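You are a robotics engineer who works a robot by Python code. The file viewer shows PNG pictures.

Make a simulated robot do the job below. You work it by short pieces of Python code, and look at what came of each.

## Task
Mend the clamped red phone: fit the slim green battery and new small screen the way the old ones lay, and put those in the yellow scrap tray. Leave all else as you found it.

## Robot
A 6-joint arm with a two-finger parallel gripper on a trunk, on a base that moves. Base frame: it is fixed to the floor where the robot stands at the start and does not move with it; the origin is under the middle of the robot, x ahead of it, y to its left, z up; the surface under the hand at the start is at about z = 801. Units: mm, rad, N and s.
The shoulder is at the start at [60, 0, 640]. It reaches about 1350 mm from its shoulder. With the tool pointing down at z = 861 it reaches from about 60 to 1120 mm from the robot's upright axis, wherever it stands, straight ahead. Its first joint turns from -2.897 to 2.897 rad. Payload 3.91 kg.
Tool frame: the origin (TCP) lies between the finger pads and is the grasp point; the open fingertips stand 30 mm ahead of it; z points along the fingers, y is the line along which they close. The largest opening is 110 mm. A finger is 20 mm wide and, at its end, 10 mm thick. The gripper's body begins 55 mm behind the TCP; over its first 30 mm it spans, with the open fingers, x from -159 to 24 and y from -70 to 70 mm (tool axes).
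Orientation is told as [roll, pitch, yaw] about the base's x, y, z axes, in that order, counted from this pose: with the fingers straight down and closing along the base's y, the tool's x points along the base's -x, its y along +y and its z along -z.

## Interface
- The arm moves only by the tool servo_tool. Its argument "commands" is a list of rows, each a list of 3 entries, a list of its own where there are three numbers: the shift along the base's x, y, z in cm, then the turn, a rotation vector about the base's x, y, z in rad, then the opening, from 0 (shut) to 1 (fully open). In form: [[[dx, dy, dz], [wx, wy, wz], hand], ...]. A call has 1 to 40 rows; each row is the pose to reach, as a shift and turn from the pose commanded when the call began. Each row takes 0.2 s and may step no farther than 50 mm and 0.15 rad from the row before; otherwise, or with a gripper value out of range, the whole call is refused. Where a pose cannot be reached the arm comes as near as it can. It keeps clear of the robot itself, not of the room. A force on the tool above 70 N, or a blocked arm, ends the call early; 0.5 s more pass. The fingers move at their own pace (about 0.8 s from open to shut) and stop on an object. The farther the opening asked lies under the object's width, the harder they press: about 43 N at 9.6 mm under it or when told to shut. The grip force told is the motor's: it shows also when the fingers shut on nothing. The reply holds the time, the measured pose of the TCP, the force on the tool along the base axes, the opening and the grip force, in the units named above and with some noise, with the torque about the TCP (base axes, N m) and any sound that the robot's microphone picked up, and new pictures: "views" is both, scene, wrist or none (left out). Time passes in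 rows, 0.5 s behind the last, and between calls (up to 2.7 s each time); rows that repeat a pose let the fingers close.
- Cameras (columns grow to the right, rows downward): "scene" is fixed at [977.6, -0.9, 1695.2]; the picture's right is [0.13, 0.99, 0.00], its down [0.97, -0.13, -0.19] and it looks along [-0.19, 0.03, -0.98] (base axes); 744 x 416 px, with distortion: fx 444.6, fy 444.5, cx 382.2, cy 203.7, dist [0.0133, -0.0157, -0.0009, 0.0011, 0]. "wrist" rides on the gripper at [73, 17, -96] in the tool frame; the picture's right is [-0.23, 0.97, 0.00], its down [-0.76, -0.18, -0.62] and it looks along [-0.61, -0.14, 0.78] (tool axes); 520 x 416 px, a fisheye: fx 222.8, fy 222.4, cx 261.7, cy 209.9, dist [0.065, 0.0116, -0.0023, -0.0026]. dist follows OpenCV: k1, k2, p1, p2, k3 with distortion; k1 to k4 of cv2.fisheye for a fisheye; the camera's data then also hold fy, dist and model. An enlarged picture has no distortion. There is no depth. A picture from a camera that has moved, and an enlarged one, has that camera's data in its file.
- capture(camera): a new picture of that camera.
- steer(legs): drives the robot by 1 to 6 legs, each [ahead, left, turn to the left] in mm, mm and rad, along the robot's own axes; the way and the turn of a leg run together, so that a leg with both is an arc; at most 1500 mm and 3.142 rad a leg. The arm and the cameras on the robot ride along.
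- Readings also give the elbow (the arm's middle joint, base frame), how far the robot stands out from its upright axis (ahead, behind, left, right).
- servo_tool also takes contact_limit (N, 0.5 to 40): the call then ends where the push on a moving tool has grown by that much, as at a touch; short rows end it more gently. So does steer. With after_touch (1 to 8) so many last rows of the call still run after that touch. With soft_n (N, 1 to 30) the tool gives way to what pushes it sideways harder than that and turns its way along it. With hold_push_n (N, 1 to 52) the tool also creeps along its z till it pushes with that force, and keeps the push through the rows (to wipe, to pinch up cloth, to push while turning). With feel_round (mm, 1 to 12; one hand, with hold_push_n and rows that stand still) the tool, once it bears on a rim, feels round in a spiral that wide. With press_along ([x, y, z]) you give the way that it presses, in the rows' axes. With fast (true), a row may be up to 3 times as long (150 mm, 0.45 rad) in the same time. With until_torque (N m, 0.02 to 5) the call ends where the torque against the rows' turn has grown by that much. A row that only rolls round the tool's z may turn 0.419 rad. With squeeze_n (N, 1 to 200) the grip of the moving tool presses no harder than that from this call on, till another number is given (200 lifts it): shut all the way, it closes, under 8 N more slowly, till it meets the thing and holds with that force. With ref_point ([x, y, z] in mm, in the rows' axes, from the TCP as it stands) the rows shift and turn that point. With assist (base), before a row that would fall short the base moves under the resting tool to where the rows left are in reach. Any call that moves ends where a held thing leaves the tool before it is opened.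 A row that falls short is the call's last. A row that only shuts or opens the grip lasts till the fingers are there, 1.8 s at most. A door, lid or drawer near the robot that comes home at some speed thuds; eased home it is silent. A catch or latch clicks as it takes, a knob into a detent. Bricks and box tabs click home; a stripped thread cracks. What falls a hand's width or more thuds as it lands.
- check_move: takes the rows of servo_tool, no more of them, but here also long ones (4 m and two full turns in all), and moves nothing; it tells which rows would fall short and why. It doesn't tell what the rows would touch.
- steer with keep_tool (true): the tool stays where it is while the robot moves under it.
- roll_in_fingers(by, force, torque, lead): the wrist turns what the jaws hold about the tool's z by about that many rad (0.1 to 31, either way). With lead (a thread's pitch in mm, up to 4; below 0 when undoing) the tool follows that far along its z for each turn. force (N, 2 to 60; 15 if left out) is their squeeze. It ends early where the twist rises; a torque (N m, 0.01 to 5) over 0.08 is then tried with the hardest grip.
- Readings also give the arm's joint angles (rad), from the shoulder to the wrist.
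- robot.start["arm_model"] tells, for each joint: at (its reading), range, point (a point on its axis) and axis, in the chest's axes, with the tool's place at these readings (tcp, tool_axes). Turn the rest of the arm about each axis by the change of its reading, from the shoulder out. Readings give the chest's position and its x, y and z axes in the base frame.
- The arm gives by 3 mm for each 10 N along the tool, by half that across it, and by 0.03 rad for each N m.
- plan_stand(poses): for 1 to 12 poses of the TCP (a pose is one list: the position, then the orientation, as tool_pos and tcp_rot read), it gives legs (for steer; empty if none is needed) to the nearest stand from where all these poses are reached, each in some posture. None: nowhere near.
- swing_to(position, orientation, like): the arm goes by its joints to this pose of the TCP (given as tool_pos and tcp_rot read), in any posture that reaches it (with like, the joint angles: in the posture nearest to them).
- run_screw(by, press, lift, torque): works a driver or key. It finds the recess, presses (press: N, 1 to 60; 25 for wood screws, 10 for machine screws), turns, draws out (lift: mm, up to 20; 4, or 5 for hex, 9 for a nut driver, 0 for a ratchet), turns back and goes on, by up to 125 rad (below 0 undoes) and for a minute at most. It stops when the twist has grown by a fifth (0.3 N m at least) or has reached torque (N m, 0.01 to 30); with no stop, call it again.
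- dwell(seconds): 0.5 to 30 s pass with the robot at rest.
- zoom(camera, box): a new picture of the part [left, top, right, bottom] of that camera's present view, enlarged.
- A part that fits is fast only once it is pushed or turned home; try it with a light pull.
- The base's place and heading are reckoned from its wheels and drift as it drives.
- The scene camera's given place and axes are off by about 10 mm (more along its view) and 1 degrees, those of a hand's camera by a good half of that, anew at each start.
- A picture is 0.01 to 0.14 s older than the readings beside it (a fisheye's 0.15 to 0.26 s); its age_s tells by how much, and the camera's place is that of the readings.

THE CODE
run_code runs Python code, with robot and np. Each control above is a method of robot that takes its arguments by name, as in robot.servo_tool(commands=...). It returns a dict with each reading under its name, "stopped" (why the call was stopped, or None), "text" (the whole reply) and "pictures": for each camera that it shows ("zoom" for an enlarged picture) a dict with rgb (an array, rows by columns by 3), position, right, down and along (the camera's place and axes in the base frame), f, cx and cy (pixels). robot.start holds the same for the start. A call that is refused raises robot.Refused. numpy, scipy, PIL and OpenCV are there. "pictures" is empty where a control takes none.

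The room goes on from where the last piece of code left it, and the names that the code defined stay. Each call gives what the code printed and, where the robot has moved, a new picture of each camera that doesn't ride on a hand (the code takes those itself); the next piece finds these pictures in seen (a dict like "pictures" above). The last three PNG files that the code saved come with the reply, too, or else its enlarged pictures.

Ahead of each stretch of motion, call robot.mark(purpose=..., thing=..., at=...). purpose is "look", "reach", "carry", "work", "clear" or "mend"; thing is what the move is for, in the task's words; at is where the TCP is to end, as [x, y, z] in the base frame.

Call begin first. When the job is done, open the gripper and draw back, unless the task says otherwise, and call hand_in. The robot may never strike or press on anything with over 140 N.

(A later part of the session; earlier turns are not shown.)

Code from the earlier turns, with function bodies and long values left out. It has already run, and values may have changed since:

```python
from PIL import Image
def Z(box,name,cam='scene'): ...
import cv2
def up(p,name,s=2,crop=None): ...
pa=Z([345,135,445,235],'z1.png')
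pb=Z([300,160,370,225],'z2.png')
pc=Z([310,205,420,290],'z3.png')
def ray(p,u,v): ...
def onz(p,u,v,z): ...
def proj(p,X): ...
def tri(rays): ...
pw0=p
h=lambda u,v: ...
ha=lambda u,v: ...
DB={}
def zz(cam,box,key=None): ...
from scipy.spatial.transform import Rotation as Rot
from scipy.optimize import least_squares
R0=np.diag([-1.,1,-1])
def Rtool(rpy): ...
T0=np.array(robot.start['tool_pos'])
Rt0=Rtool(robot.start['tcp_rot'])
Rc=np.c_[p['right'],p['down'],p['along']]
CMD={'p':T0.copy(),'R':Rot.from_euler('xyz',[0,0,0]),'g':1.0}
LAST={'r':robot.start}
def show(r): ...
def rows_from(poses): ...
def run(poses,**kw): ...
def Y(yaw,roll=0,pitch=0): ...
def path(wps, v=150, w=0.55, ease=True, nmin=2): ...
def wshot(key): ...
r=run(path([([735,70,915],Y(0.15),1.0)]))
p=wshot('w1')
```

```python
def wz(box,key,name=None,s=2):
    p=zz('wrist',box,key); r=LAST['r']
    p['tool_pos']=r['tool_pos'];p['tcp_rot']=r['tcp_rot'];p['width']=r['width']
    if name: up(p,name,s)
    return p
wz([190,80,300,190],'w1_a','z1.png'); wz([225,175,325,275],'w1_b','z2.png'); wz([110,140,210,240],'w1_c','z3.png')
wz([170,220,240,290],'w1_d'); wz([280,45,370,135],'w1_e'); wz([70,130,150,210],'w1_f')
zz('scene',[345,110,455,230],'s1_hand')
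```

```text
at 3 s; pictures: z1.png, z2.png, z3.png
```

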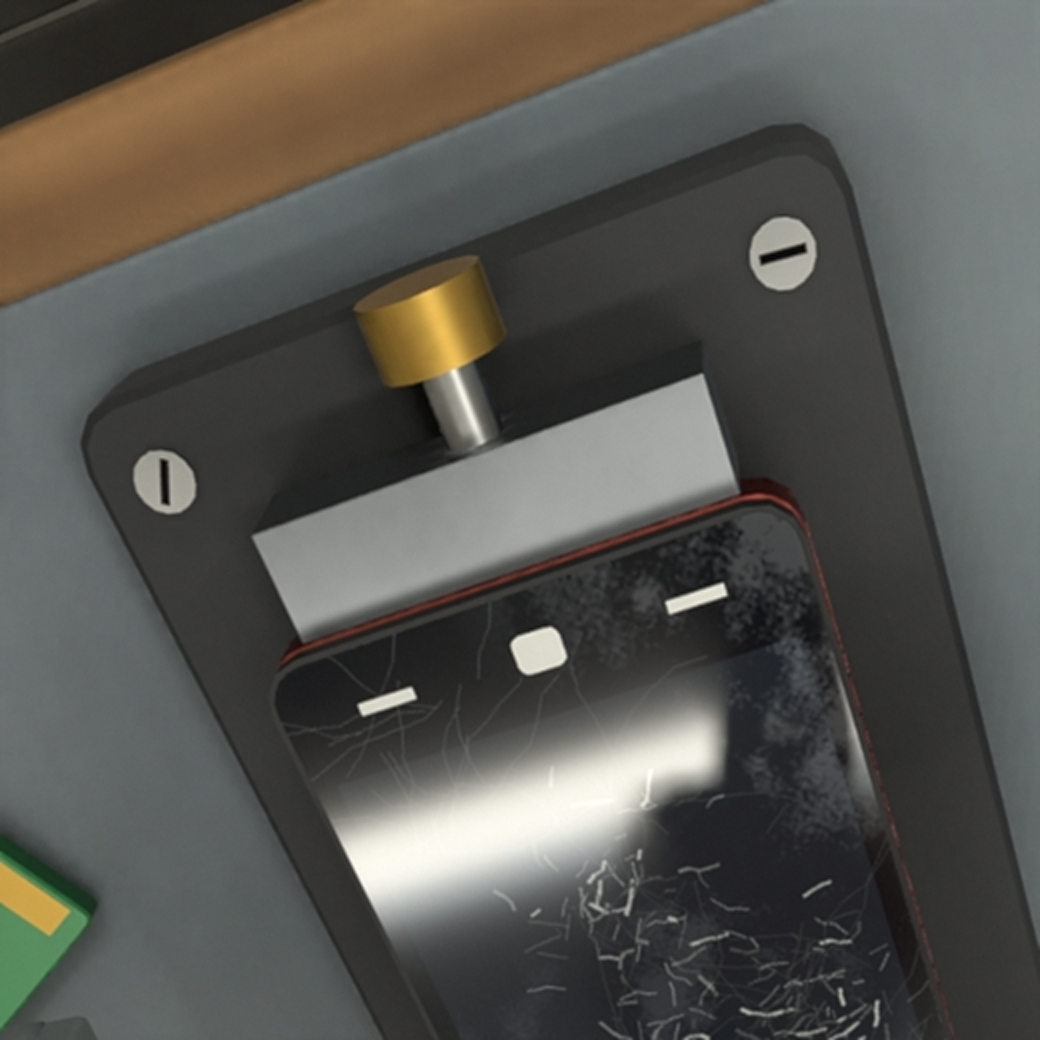

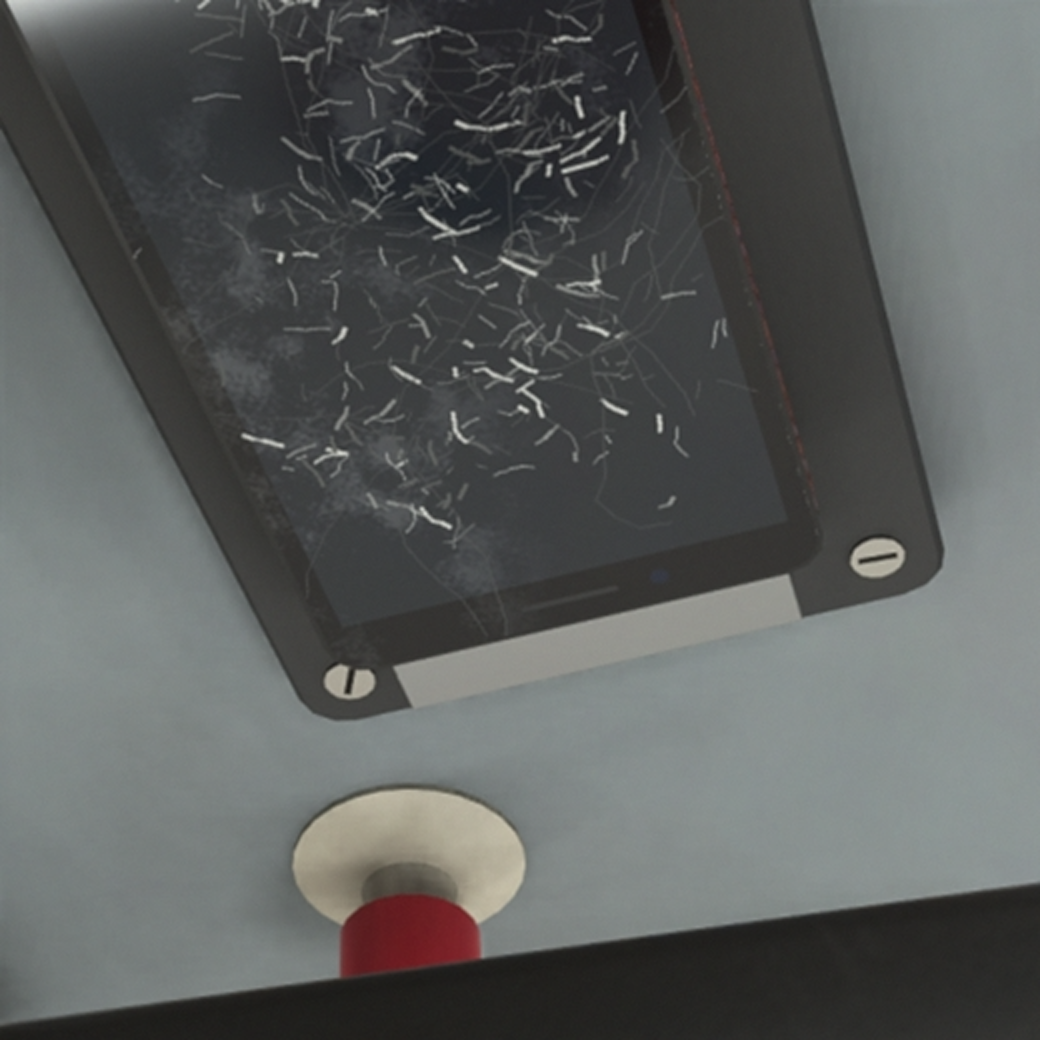

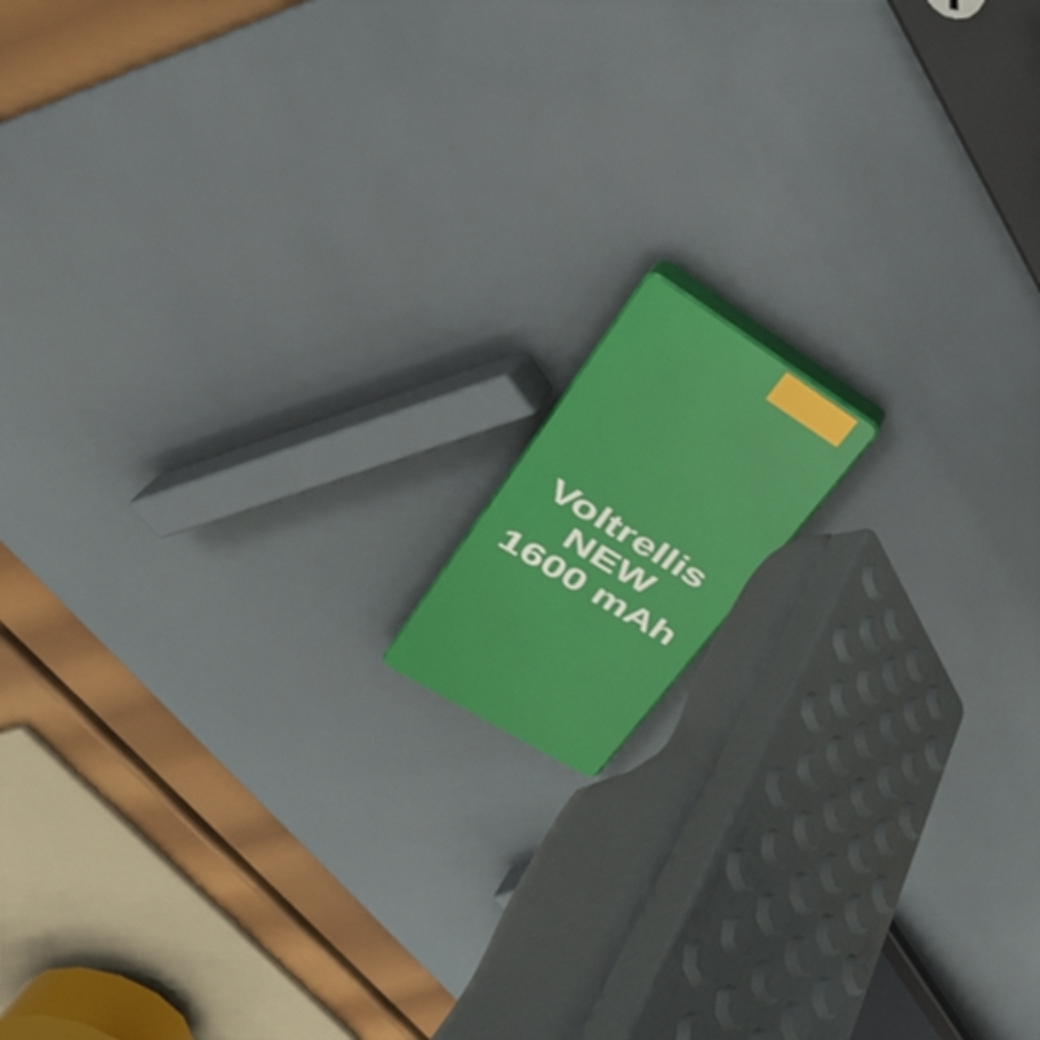

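```python
r=run(path([([855,56,895],Y(0.24),0.8)]))
p=wshot('w2'); up(p,'z1.png',2)
```

```text
t 4.8 pos [855.6, 55.7, 896.6] rot [0.003, 0.002, 0.238] F [-0.5, 0.6, 0.3] T [0.03, -0.01, 0.0] w 88.8 gf 0.1 stop None
   > joints allow a turn about the tool's z of: [3.142, -2.793]
at 5 s; pictures: scene, z1.png
```

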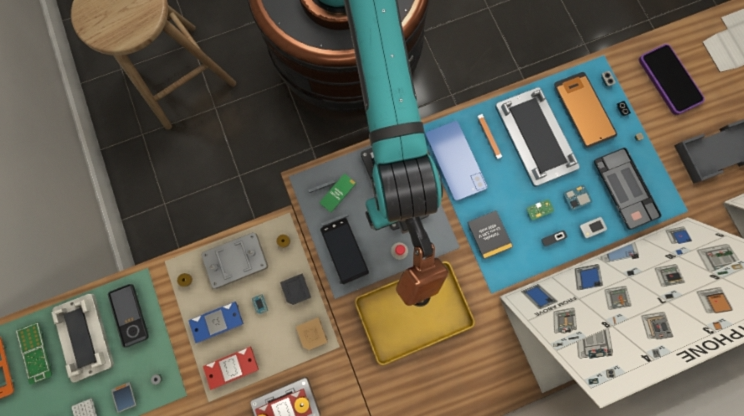

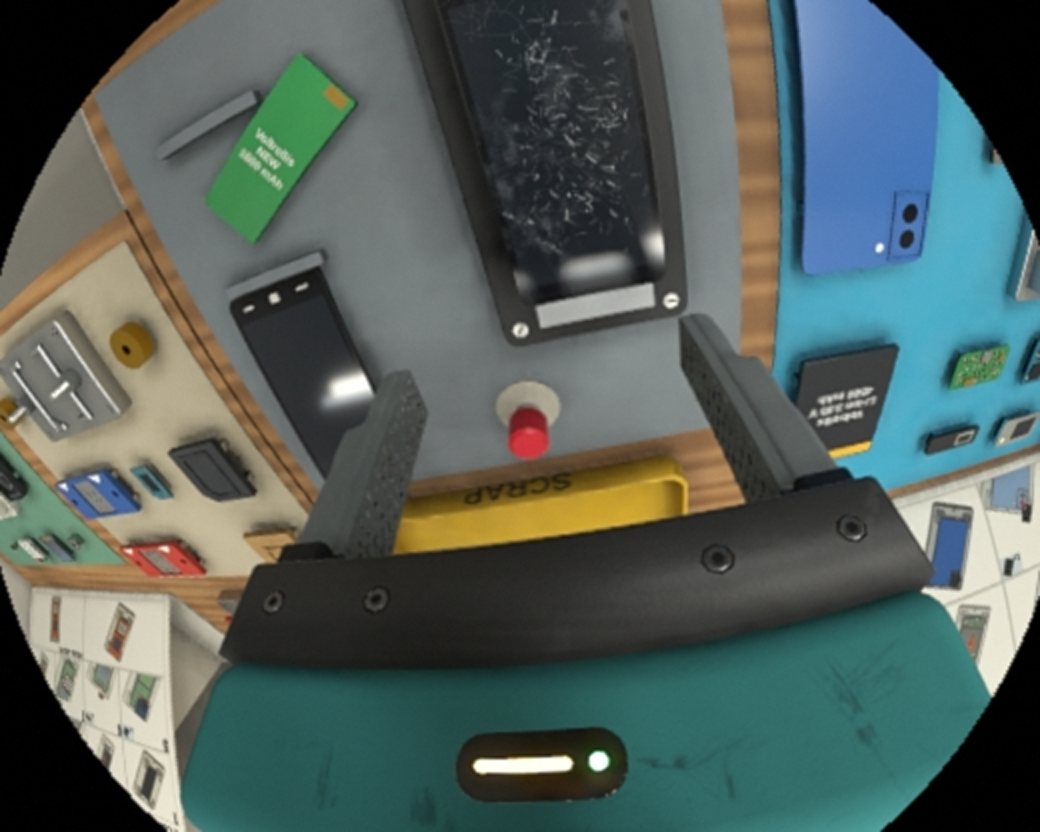

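```python
wz([240,125,360,245],'w2_a','z1.png'); wz([105,115,225,235],'w2_b','z2.png'); wz([75,20,185,130],'w2_c','z3.png')
wz([225,170,305,250],'w2_cup'); wz([290,200,370,280],'w2_tray'); wz([225,20,345,140],'w2_ph'); wz([330,140,400,210],'w2_fL'); wz([180,205,260,285],'w2_tray2')
zz('scene',[345,150,455,260],'s2_hand')
```

```text
at 5 s; pictures: z1.png, z2.png, z3.png
```

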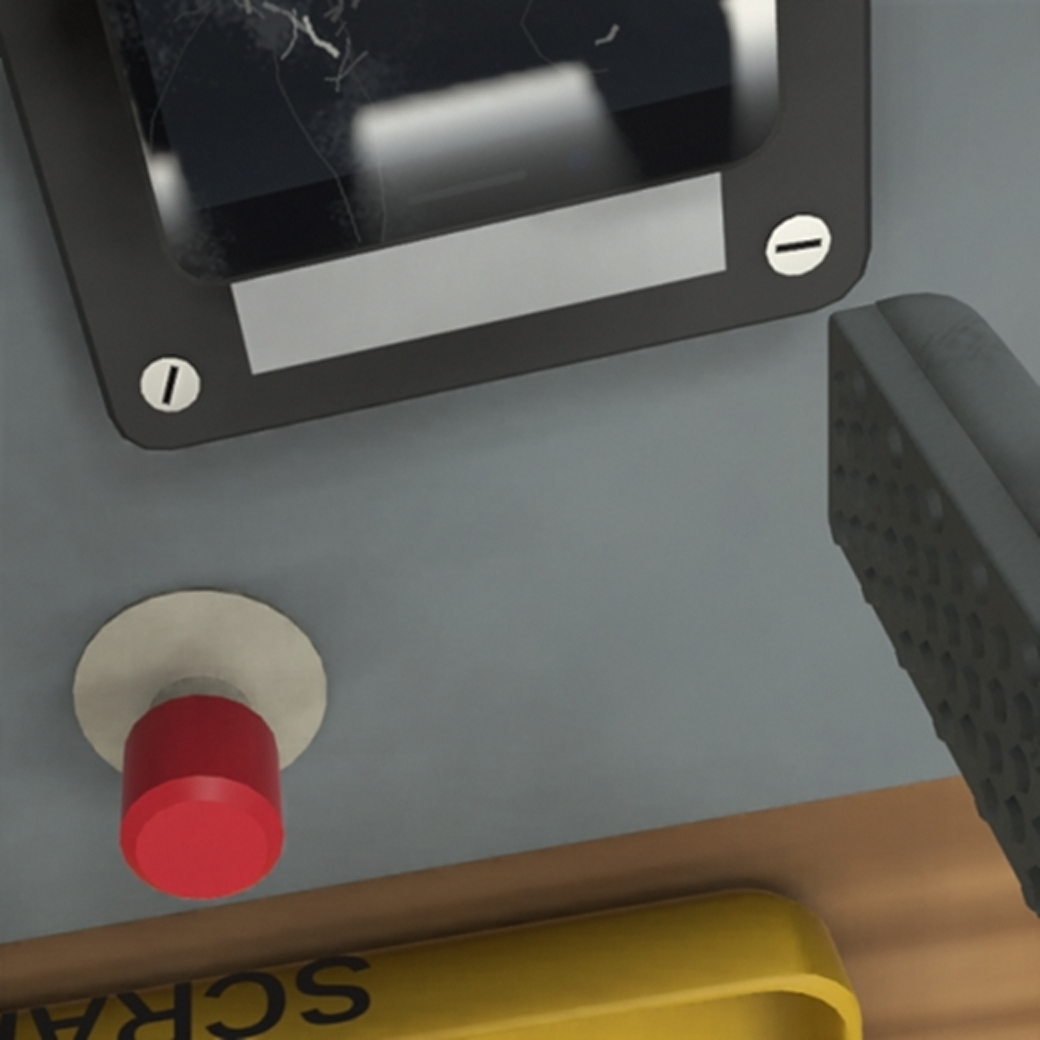

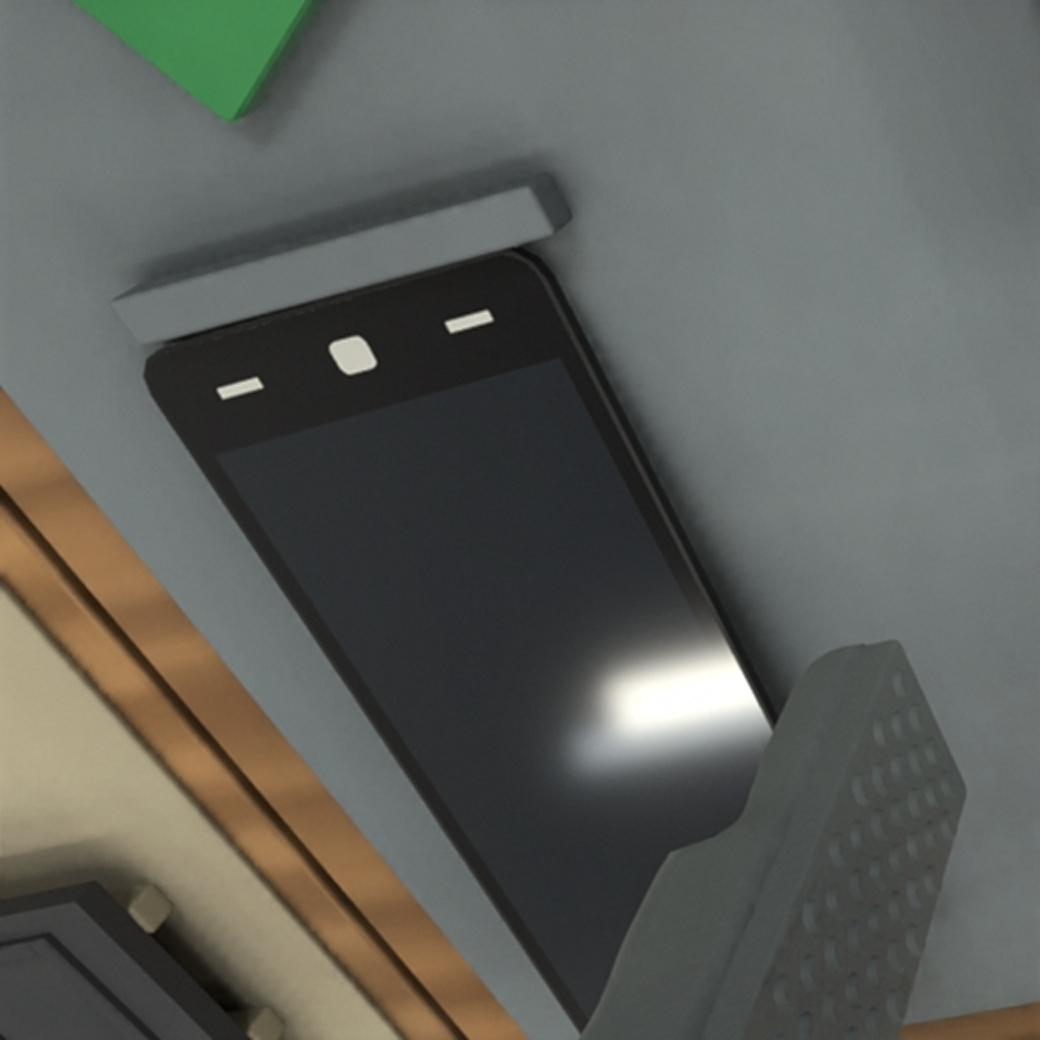

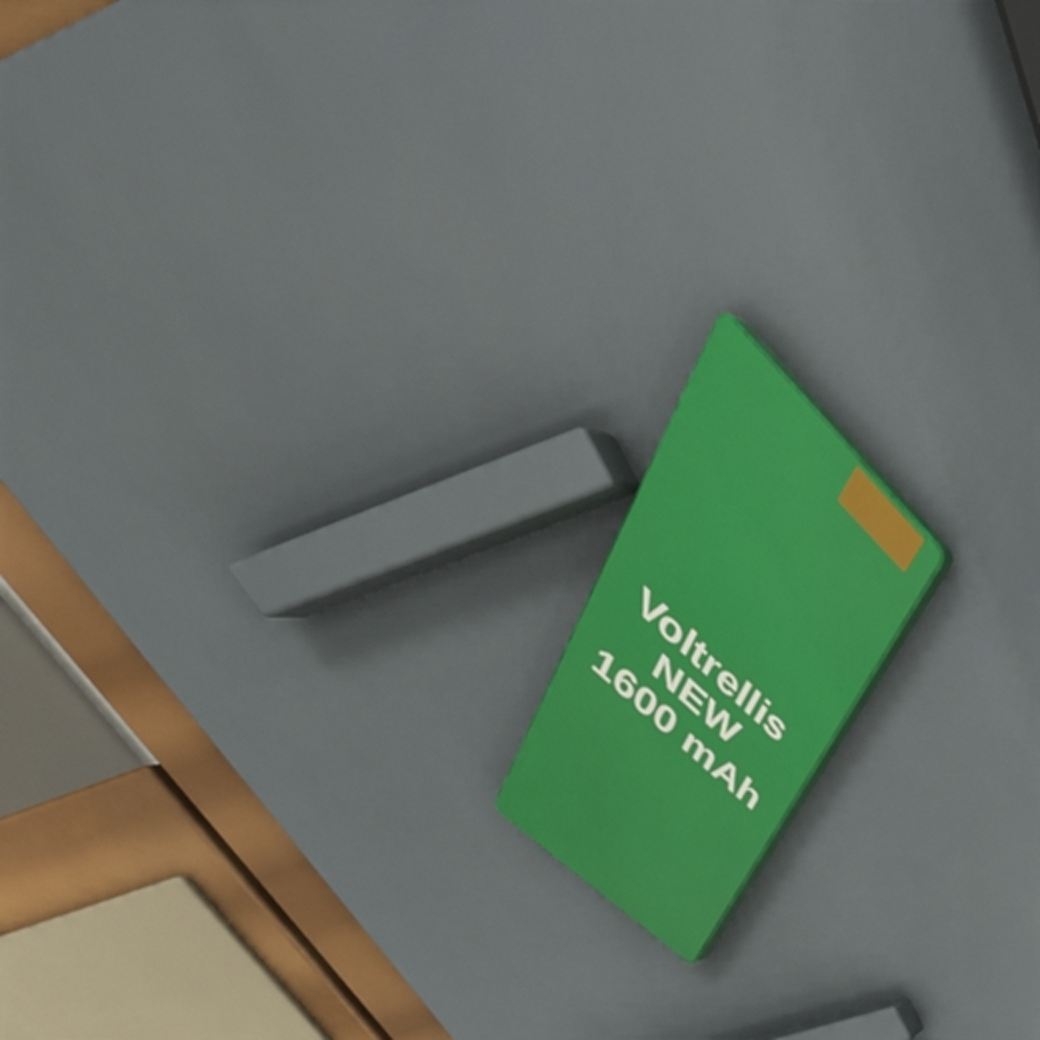

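```python
for k in ('w0','w0_fR','w0_fL','w0_phone'):
    DB[k]['tool_pos']=robot.start['tool_pos'];DB[k]['tcp_rot']=robot.start['tcp_rot'];DB[k]['width']=110.
def camR(p):
    U,_,Vt=np.linalg.svd(np.c_[p['right'],p['down'],p['along']]); return U@Vt
np.set_printoptions(precision=4)
for k in ('w0','w1','w2'):
    p=DB[k]; Rt=Rtool(p['tcp_rot']); print(Rt.T@(p['position']-np.array(p['tool_pos'])), Rot.from_matrix(Rt.T@camR(p)).as_rotvec())
np.set_printoptions(precision=2)
OBS=[]
def ob(key,**pts):
    for n,(u,v) in pts.items():
        OBS.append((key,n,)+((ha if key=='s0_phone' else h)(u,v)))
ob('s0_phone',sNR=(193,161),sNL=(447,63),sFL=(696,645),sFR=(436,749),home=(358,180),dL=(423,154),dR=(293,205),jNL=(420,81),jNR=(239,150),jFL=(654,632),jFR=(468,706))
ob('w0_phone',sNL=(427,325),sFL=(791,790),home=(340,524),dL=(411,496),dR=(270,554),jNL=(388,402),matNL=(556,131))
ob('w0_fR',matNR=(5,551))
ob('w1_a',sNR=(164.5,482),sNL=(783,253.5),home=(538.5,650.5),dL=(696,598.5),dR=(387,702),jNL=(703,373),jNR=(252,537))
ob('w1_b',sFL=(877.5,557),sFR=(350,681),cup=(409,862),dispFL=(788,521),dispFR=(342,626))
ob('w1_c',g1=(786,373),g2=(857,421),g3=(838,447),g4=(766,399),ribA=(506,370),ribB=(131,503))
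ob('w2_a',sFL=(798.5,245),sFR=(170.5,384.5),cup=(200.5,690),knob=(202,842),jFL=(726,268),jFR=(253,374),dispFR=(196,210))
ob('w2_b',nhome=(353,355),ndL=(469,321.5),ndR=(240,388),ndispL=(561,358),ndispR=(217,457),rib2A=(527,185),rib2B=(113,301))
ob('w2_c',g1=(857,465),g2=(924,540),g3=(906,572),g4=(838,498),ribA=(582,427),ribB=(230,567))
ob('s0_bat',g1=(951,246),g2=(999,286),g3=(979,309),g4=(930,269),ribA=(738,251),ribB=(399,384))
ob('s0_ns',nhome=(440.5,202.5),ndL=(517,170.5),ndR=(364,235),ndispL=(570,184),ndispR=(335,283),cup=(1083,450),knob=(1089.5,437.5),rib2A=(574,78),rib2B=(312,181))
FOBS=[('w0_fR',(+1,-1),h(663,168)),('w0_fR',(-1,-1),h(745,335)),('w0_fL',(1,1),h(108,268)),('w0_fL',(-1,1),h(101,420)),
      ('w2_b',(1,-1),h(897,641)),('w2_b',(-1,-1),h(966,790)),('w2_a',(1,1),h(830,314)),('w2_a',(-1,1),h(829,528))]
RCT=Rot.from_matrix([Rtool(DB[k]['tcp_rot']).T@camR(DB[k]) for k in ('w0','w1','w2')]).mean().as_matrix()
PCT=np.mean([Rtool(DB[k]['tcp_rot']).T@(DB[k]['position']-np.array(DB[k]['tool_pos'])) for k in ('w0','w1','w2')],0)
CAL={'w':np.zeros(6),'s':np.zeros(6),'pose':{}}
def toolpose(p):
    Rt=camR(p)@RCT.T; return p['position']-Rt@PCT,Rt
def cal(key,C=None):
    C=C or CAL; p=DB[key]; q=dict(p)
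    if key[0]=='s':
        R=Rot.from_rotvec(C['s'][3:]).as_matrix()@camR(p); pos=p['position']+C['s'][:3]
    else:
        T,Rt=toolpose(p); e=C['pose'].get(key.split('_')[0],np.zeros(6))
        T=T+e[:3]; Rt=Rot.from_rotvec(e[3:]).as_matrix()@Rt
        R=Rt@Rot.from_rotvec(C['w'][3:]).as_matrix()@RCT; pos=T+Rt@(PCT+C['w'][:3]); q['T']=T;q['Rt']=Rt
    q['position']=pos;q['right'],q['down'],q['along']=R.T
    return q
EXTRA=[]
def BA(verbose=True):
    names=sorted({n for _,n,_,_ in OBS if sum(1 for o in OBS if o[1]==n)>1})
    poses=sorted({k.split('_')[0] for k,_,_,_ in OBS if k[0]=='w'})
    obs=[o for o in OBS if o[1] in names]
    X0=[tri([ray(cal(k),u,v) for k,m,u,v in obs if m==n])[0] for n in names]
    keys={o[0] for o in obs}|{o[0] for o in FOBS}
    def unpack(x):
        C={'w':x[:6],'s':x[6:12],'pose':{k:x[14+6*i:20+6*i] for i,k in enumerate(poses)}}
        P=dict(zip(names,x[14+6*len(poses):].reshape(-1,3))); return C,P,x[12:14]
    def res(x):
        C,P,fg=unpack(x); cams={k:cal(k,C) for k in keys}; r=[]
        for k,n,u,v in obs: r+=list((proj(cams[k],P[n])-[u,v])/0.5)
        for k,(sx,sy),uv in FOBS:
            c=cams[k]; X=c['T']+c['Rt']@np.array([sx*(10+fg[0]),sy*(DB[k]['width']/2+fg[1]),30]); r+=list((proj(c,X)-uv)/1.5)
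        r+=list(C['w']/[6,6,6,.01,.01,.01])+list(C['s']/[10,10,15,.017,.017,.017])+list(fg/0.7)
        for k in poses: r+=list(C['pose'][k]/[.3,.3,.3,.001,.001,.001])
        for f in EXTRA: r+=list(f(C,P))
        return np.array(r)
    x0=np.r_[CAL['w'],CAL['s'],0,0,np.zeros(6*len(poses)),np.ravel(X0)]
    s=least_squares(res,x0,loss='soft_l1',f_scale=2,x_scale='jac')
    C,P,fg=unpack(s.x); CAL.update(C)
    sd=np.sqrt(np.diag(np.linalg.inv(s.jac.T@s.jac)))
    print('cost',s.cost,len(s.fun),'w',C['w'][:3],C['w'][3:]*1000,'sd',sd[:3],sd[3:6]*1000,'\ns',C['s'][:3],C['s'][3:]*1000,'fg',fg)
    for k in poses: print(k,C['pose'][k][:3],C['pose'][k][3:]*1000)
    if verbose:
        for i,n in enumerate(names): print(n,P[n],sd[14+6*len(poses)+3*i:][:3])
    for i,o in enumerate(obs):
        if np.abs(s.fun[2*i:2*i+2]).max()>2.5: print('bad',o[:2],s.fun[2*i:2*i+2]*.5)
    return P
PT=BA()
```

```text
[ 72.8212  17.6235 -96.3553] [-0.4761 -0.6011  1.7215]
[ 72.1544  16.0197 -95.5524] [-0.4778 -0.6012  1.723 ]
[ 73.2159  16.9735 -95.6033] [-0.4763 -0.6024  1.7238]
cost 30.986950987628703 186 w [ 4.71 -6.67  0.31] [ 1.63 -1.28 -3.96] sd [0.93 0.53 1.47] [3.07 2.61 1.58] 
s [11.61 -2.64  9.81] [10.55 -7.97  2.55] fg [-0.46  0.58]
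w0 [-0.13  0.01  0.15] [ 0.04 -0.36  0.26]
w1 [ 0.57  0.29 -0.34] [-0.37  0.78  0.28]
w2 [-0.34 -0.31  0.15] [ 0.2  -0.43 -0.27]
cup [921.85  51.35 798.83] [1.14 0.49 1.67]
dL [724.82  63.   828.24] [0.97 0.32 1.53]
dR [733.54  29.64 828.08] [0.99 0.34 1.57]
dispFR [842.44  48.87 828.25] [1.03 0.39 1.59]
g1 [761.38 -28.14 803.31] [1.03 0.48 1.64]
g2 [768.91 -21.29 803.05] [1.03 0.46 1.63]
g3 [772.38 -24.82 803.14] [1.03 0.47 1.64]
g4 [764.75 -31.85 803.3 ] [1.03 0.49 1.64]
home [729.25  46.29 827.73] [0.98 0.33 1.55]
jFL [849.55 102.29 823.89] [1.02 0.42 1.62]
jFR [861.62  55.35 824.12] [1.06 0.39 1.64]
jNL [704.51  65.08 823.82] [0.98 0.33 1.53]
jNR [716.65  18.2  824.22] [1.   0.37 1.61]
knob [921.94  51.2  829.49] [1.15 0.44 1.63]
ndL [849.03 -57.87 801.71] [1.1  0.6  1.73]
ndR [858.33 -91.02 801.76] [1.14 0.69 1.77]
ndispL [853.45 -47.14 802.38] [1.1  0.58 1.72]
ndispR [867.83 -97.81 802.46] [1.15 0.71 1.78]
nhome [853.66 -74.44 801.71] [1.12 0.64 1.75]
rib2A [831.34 -43.94 804.4 ] [1.08 0.57 1.73]
rib2B [ 845.99 -100.29  804.33] [1.13 0.7  1.77]
ribA [758.07 -62.61 804.25] [1.06 0.56 1.69]
ribB [ 773.01 -119.07  804.62] [1.1  0.7  1.77]
sFL [852.15 113.59 811.5 ] [1.   0.43 1.57]
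sFR [869.3   46.87 811.56] [1.06 0.42 1.62]
sNL [696.96  73.65 811.74] [0.99 0.35 1.53]
sNR [714.18   6.9  811.56] [1.02 0.41 1.64]
bad ('w1_b', 'dispFR') [2.25 0.12]
at 5 s; pictures: none, as the robot has not moved
```

```python
def crop(key,box2,name,s=4,gain=1.0,gamma=1.0,pts=None):
    b=[int(v/2) for v in box2]; im=DB[key]['rgb'][b[1]:b[3],b[0]:b[2]].astype(float)
    im=np.clip(255*(im/255*gain)**gamma,0,255).astype(np.uint8)
    im=cv2.resize(im,None,fx=s,fy=s,interpolation=cv2.INTER_CUBIC)
    if pts is not None:
        c=cal(key)
        for X in pts:
            uv=(proj(c,X)-b[:2]+.5)*s-.5; cv2.circle(im,(int(round(uv[0])),int(round(uv[1]))),2,(0,255,0),-1)
    Image.fromarray(im).save(name)
crop('w0_phone',[340,370,600,630],'z1.png',8,1.5,0.7)
crop('w1_a',[640,420,880,660],'z2.png',8,1.5,0.7)
crop('w2_b',[440,160,700,420],'z3.png',8,1.5,0.7)
```

```text
at 5 s; pictures: z1.png, z2.png, z3.png
```

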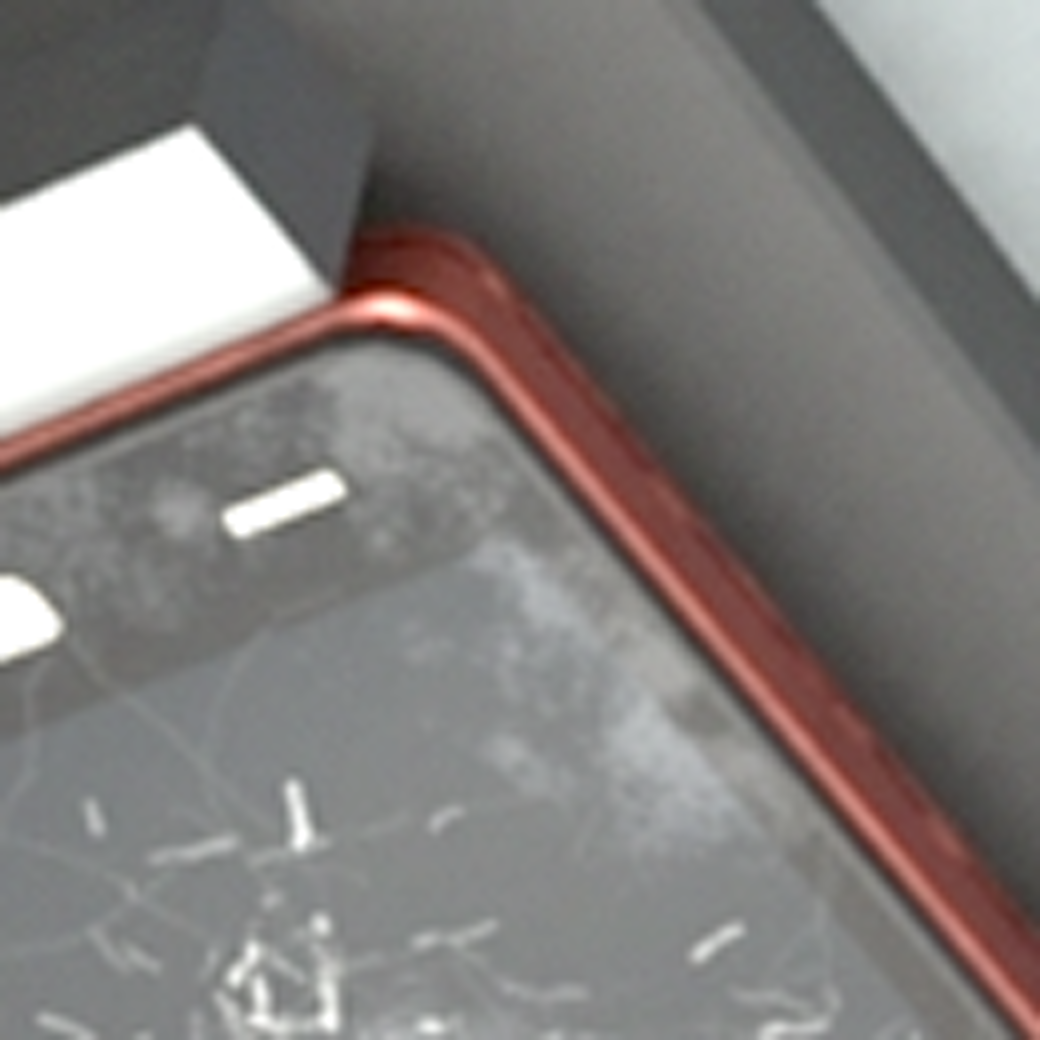

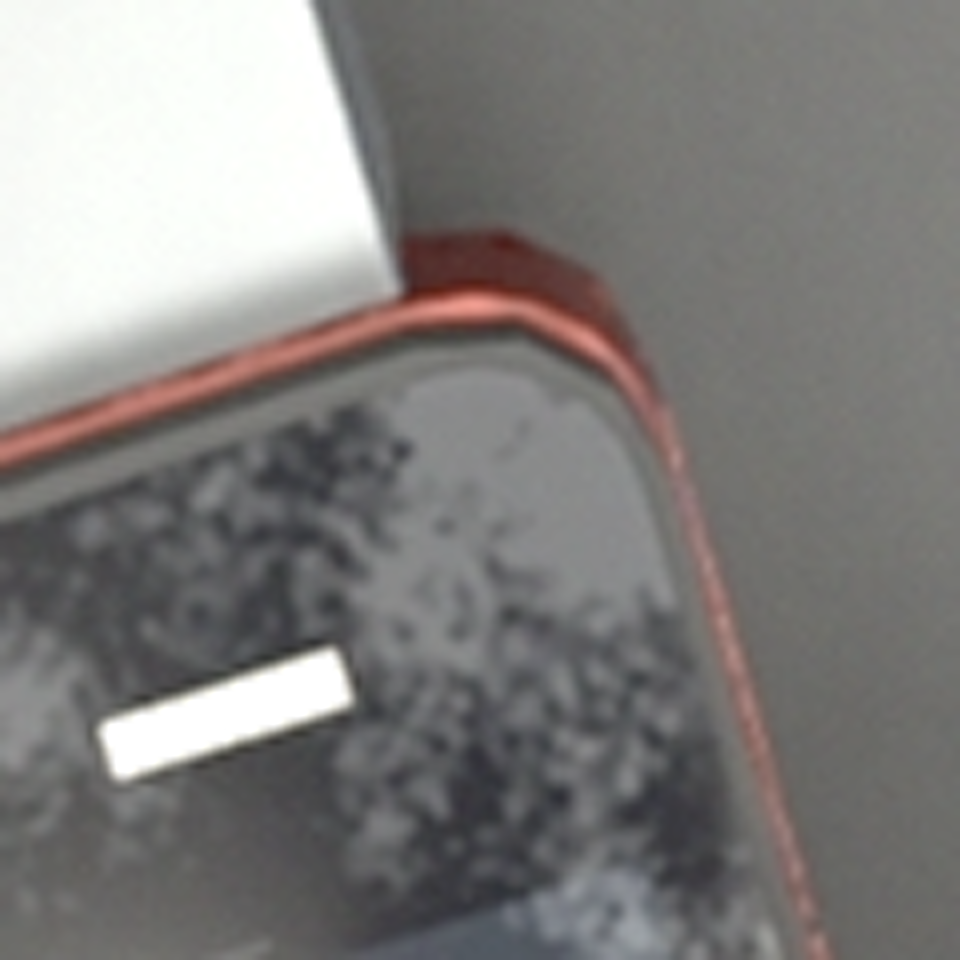

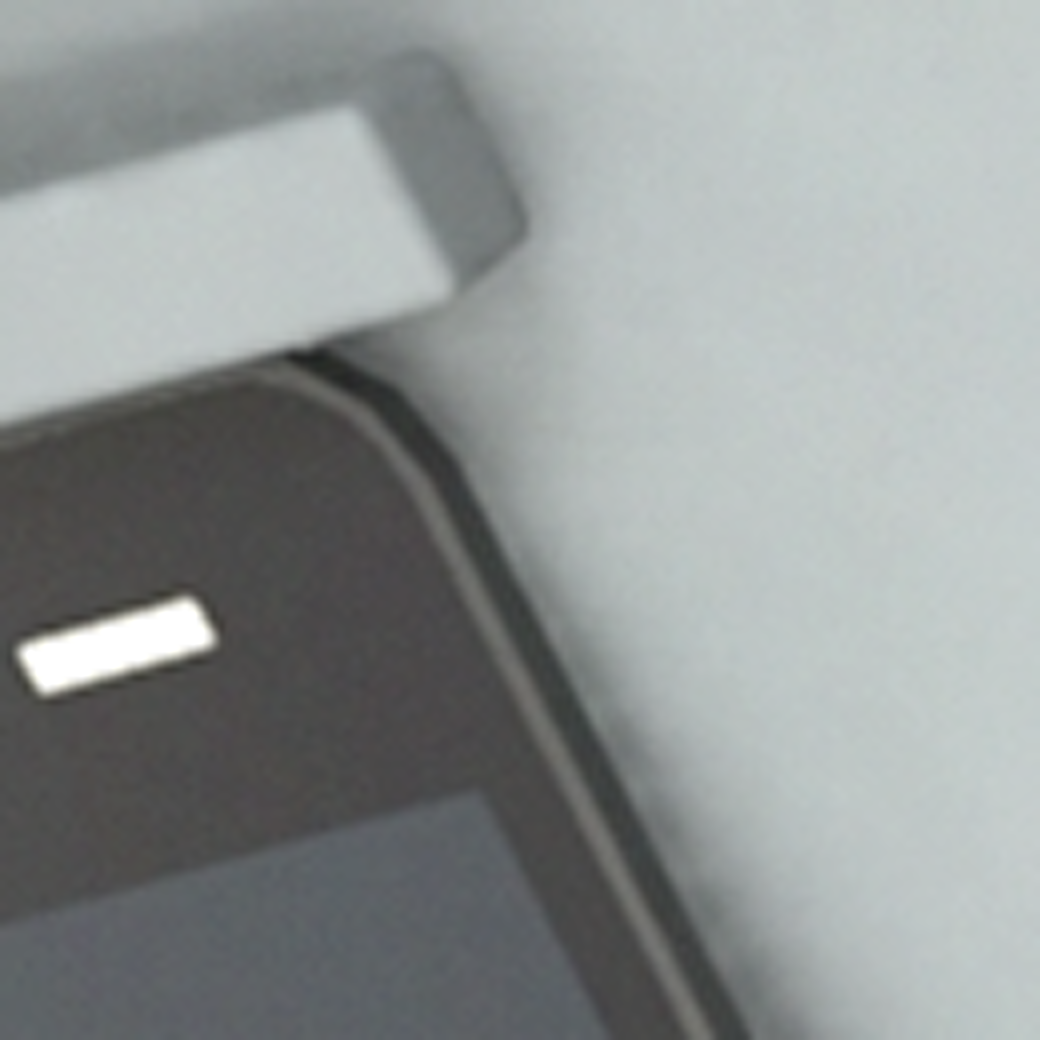

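```python
from scipy.ndimage import map_coordinates
def frame():
    global PC,PYAW,PU,PV
    PC=(PT['sFL']+PT['sFR']+PT['sNL']+PT['sNR'])/4; PC=PC*[1,1,0]
    d=PT['sFL']+PT['sFR']-PT['sNL']-PT['sNR']; PYAW=np.arctan2(d[1],d[0])
    PU=np.array([np.cos(PYAW),np.sin(PYAW),0]);PV=np.array([-np.sin(PYAW),np.cos(PYAW),0])
frame(); EZ=np.array([0,0,1.])
def W(u,v,z): return PC+np.multiply.outer(u,PU)+np.multiply.outer(v,PV)+np.multiply.outer(z,EZ)
def L(X): X=np.array(X)-PC; return np.array([X@PU,X@PV,X[...,2]]).T
print(PC,PYAW)
for n in PT: print(n,L(PT[n]))
def sample(key,X):
    c=cal(key); D=X-c['position']; z=D@c['along']
    u=c['cx']+c['f']*(D@c['right'])/z; v=c['cy']+c['f']*(D@c['down'])/z
    return np.stack([map_coordinates(c['rgb'][...,i].astype(float),[v,u],order=3,cval=0) for i in range(3)],-1)
from PIL import ImageDraw
def strips(items,name,lo,hi,sc=80):
    ims=[]
    for lab,key,fn in items:
        t=np.arange(lo,hi,1/sc); s=np.linspace(0,1,80)
        X=fn(*np.meshgrid(t,s)); im=sample(key,X).mean(0,keepdims=True).repeat(90,0)
        im=np.clip(255*(np.clip(im,0,255)/255*1.6)**.7,0,255).astype(np.uint8)
        I=Image.fromarray(im); d=ImageDraw.Draw(I)
        for k in np.arange(np.ceil(lo),hi):
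            x=(k-lo)*sc; d.line([x,70,x,90],fill=(0,255,0)); d.text((x+2,72),'%g'%k,fill=(0,255,0))
        d.text((3,3),lab+' cam '+str(L(cal(key)['position'])),fill=(255,255,0)); ims.append(np.array(I))
    Image.fromarray(np.vstack(ims)).save(name)
zt=828.0
strips([(k+' L',k,lambda t,s,a=a,b=b:W(a+(b-a)*s,t,zt+0*t)) for k,a,b in [('w0_phone',-50,-10),('w1_a',-52,-30),('w2_ph',0,40),('s0_phone',-40,40)]]+
       [(k+' R',k,lambda t,s,a=a,b=b:W(a+(b-a)*s,-t,zt+0*t)) for k,a,b in [('w0_phone',-40,0),('w1_a',-52,-45),('w2_ph',0,40),('s0_phone',-40,40)]],'z1.png',24,40)
strips([(k+' N',k,lambda t,s,a=a,b=b:W(-t,a+(b-a)*s,zt+0*t)) for k,a,b in [('w0_phone',-10,18),('w1_a',-18,18),('s0_phone',-18,18)]]+
       [(k+' F',k,lambda t,s,a=a,b=b:W(t,a+(b-a)*s,zt+0*t)) for k,a,b in [('w1_b',-15,15),('w2_a',-15,15),('s0_phone',-18,18)]],'z2.png',55,71)
```

```text
[783.15  60.25   0.  ] 0.2520458245309962
cup [132.09 -43.21 798.83]
dL [-55.8   17.21 828.24]
dR [-55.68 -17.27 828.08]
dispFR [ 54.58 -25.81 828.25]
g1 [-43.13 -80.16 803.31]
g2 [-34.13 -75.41 803.05]
g3 [-31.64 -79.7  803.14]
g4 [-40.78 -84.6  803.3 ]
home [-55.68  -0.08 827.73]
jFL [ 74.78  24.16 823.89]
jFR [ 74.77 -24.31 824.12]
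jNL [-74.96  24.29 823.82]
jNR [-74.89 -24.14 824.22]
knob [132.15 -43.37 829.49]
ndL [  34.34 -130.82  801.71]
ndR [  35.08 -165.24  801.76]
ndispL [  41.3  -121.53  802.38]
ndispR [  42.58 -174.18  802.46]
nhome [  34.69 -148.02  801.71]
rib2A [  20.69 -112.92  804.4 ]
rib2B [  20.82 -171.14  804.33]
ribA [ -54.92 -112.73  804.25]
ribB [ -54.54 -171.12  804.62]
sFL [ 80.12  34.44 811.5 ]
sFR [ 80.1  -34.44 811.56]
sNL [-80.13  34.47 811.74]
sNR [-80.09 -34.47 811.56]
at 5 s; pictures: z1.png, z2.png
```

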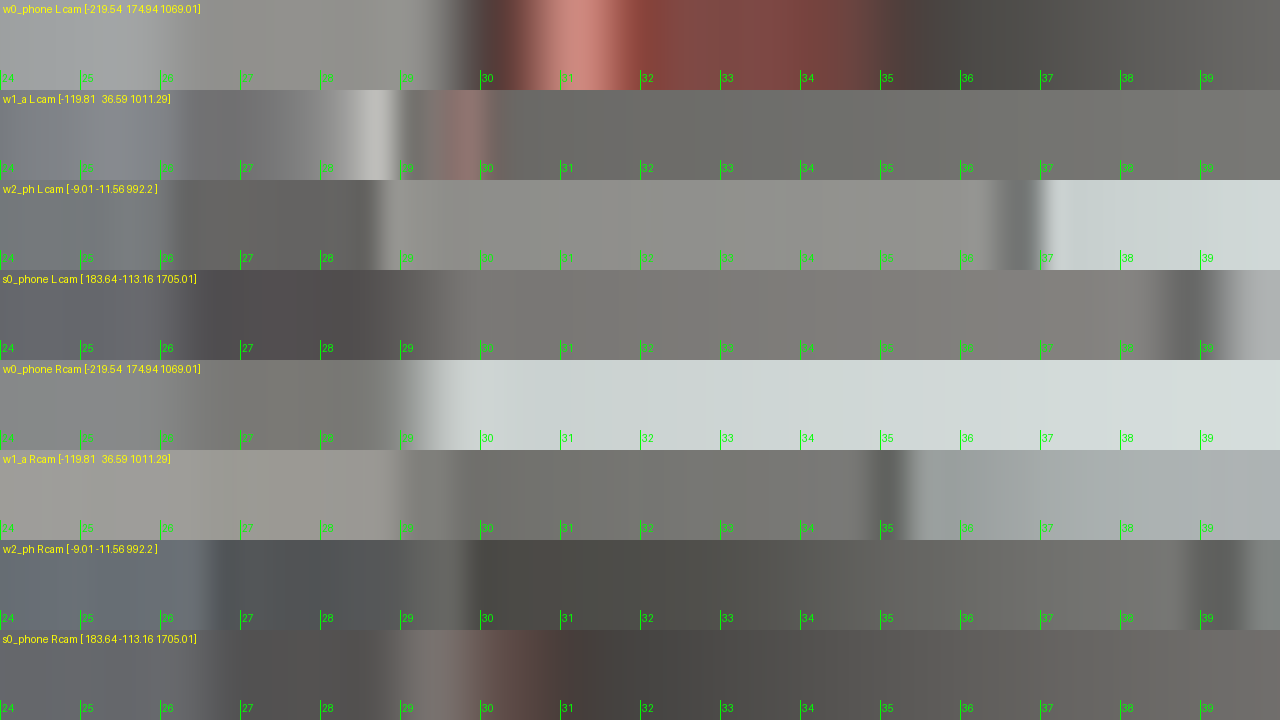

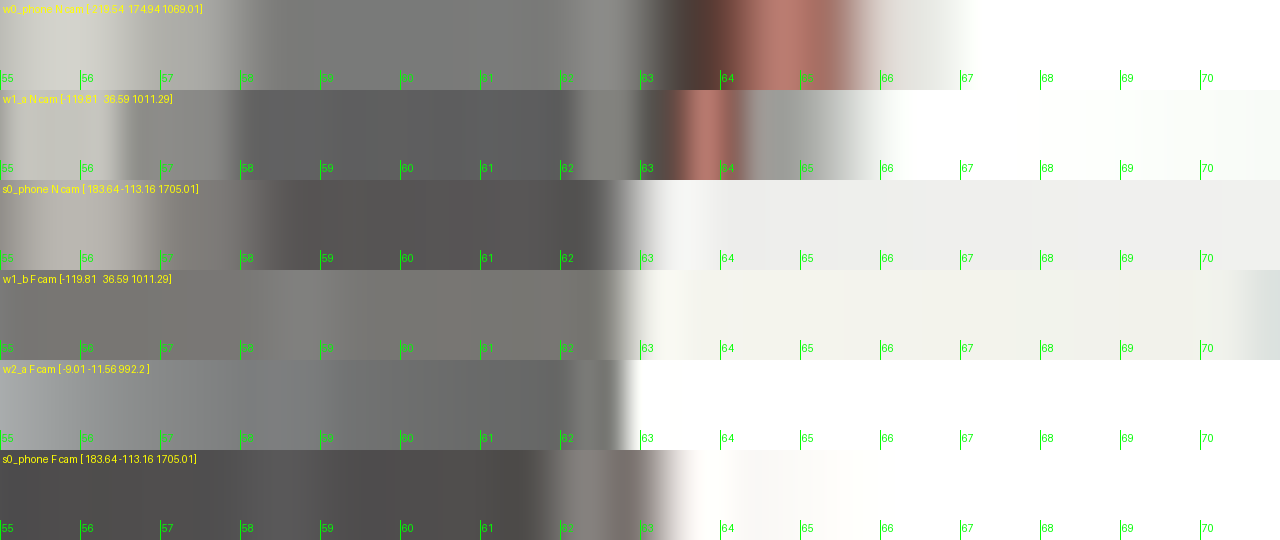

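```python
CUP=PT['knob'].copy()
robot.mark(purpose='reach',thing='suction cup',at=[921.9,51.3,842])
r=run(path([([915,52,888],Y(PYAW),0.45),([921.5,51.8,872],None,0.4),([921.5,51.8,841],None,0.4)],v=100))
p=wshot('w3'); print(toolpose(p)[0]); wz([205,130,345,270],'w3_a','z1.png'); up(p,'z2.png',2)
```

```text
t 6.9 pos [921.0, 51.6, 843.2] rot [-0.001, 0.002, 0.253] F [-0.1, 0.3, 0.1] T [0.02, 0.01, 0.01] w 42.8 gf 0.1 stop None
   > joints allow a turn about the tool's z of: [3.142, -2.793]
[921.6   52.19 842.73]
at 7 s; pictures: scene, z1.png, z2.png
```

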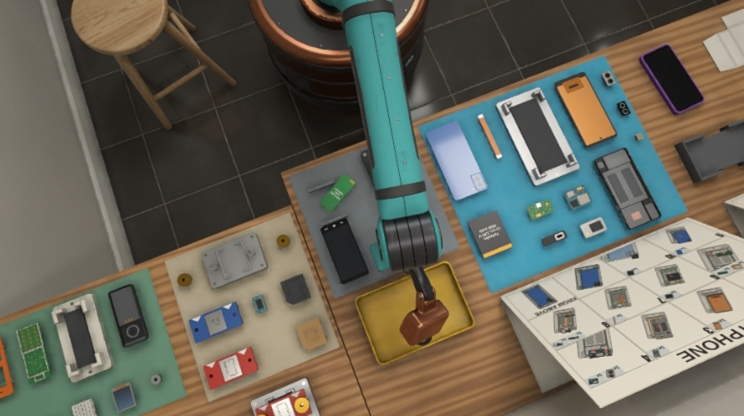

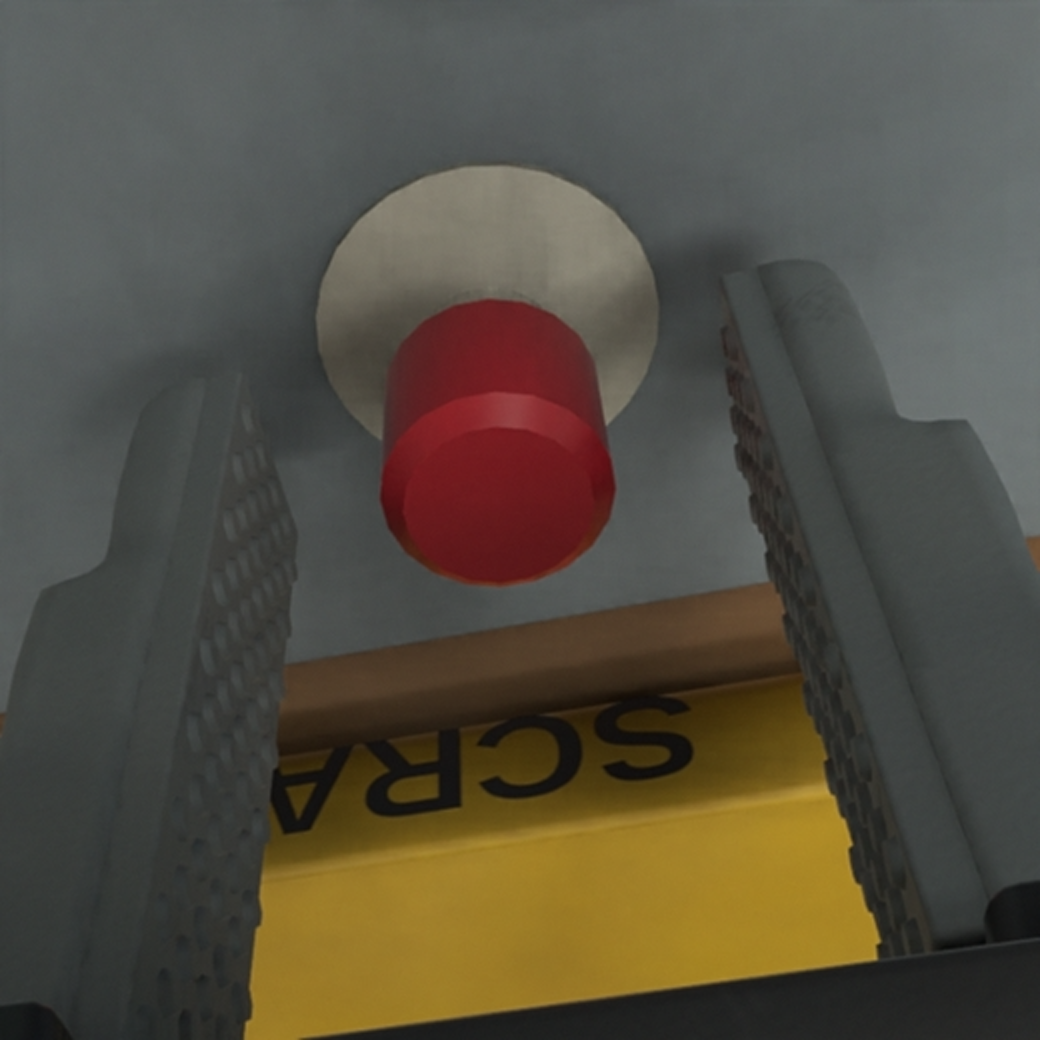

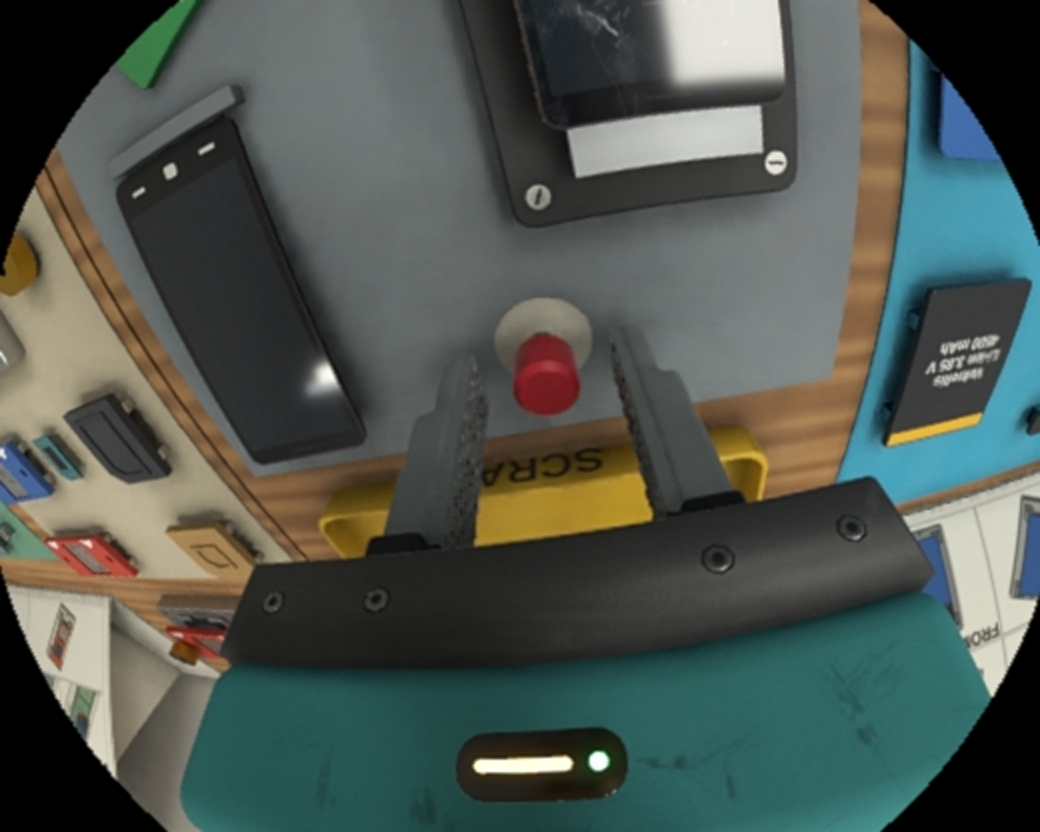

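```python
wz([45,35,155,145],'w3_b','z1.png'); wz([95,145,195,245],'w3_c','z2.png'); wz([250,0,405,130],'w3_d','z3.png'); wz([310,190,400,280],'w3_e'); wz([145,220,215,290],'w3_f')
```

```text
at 7 s; pictures: z1.png, z2.png, z3.png
```

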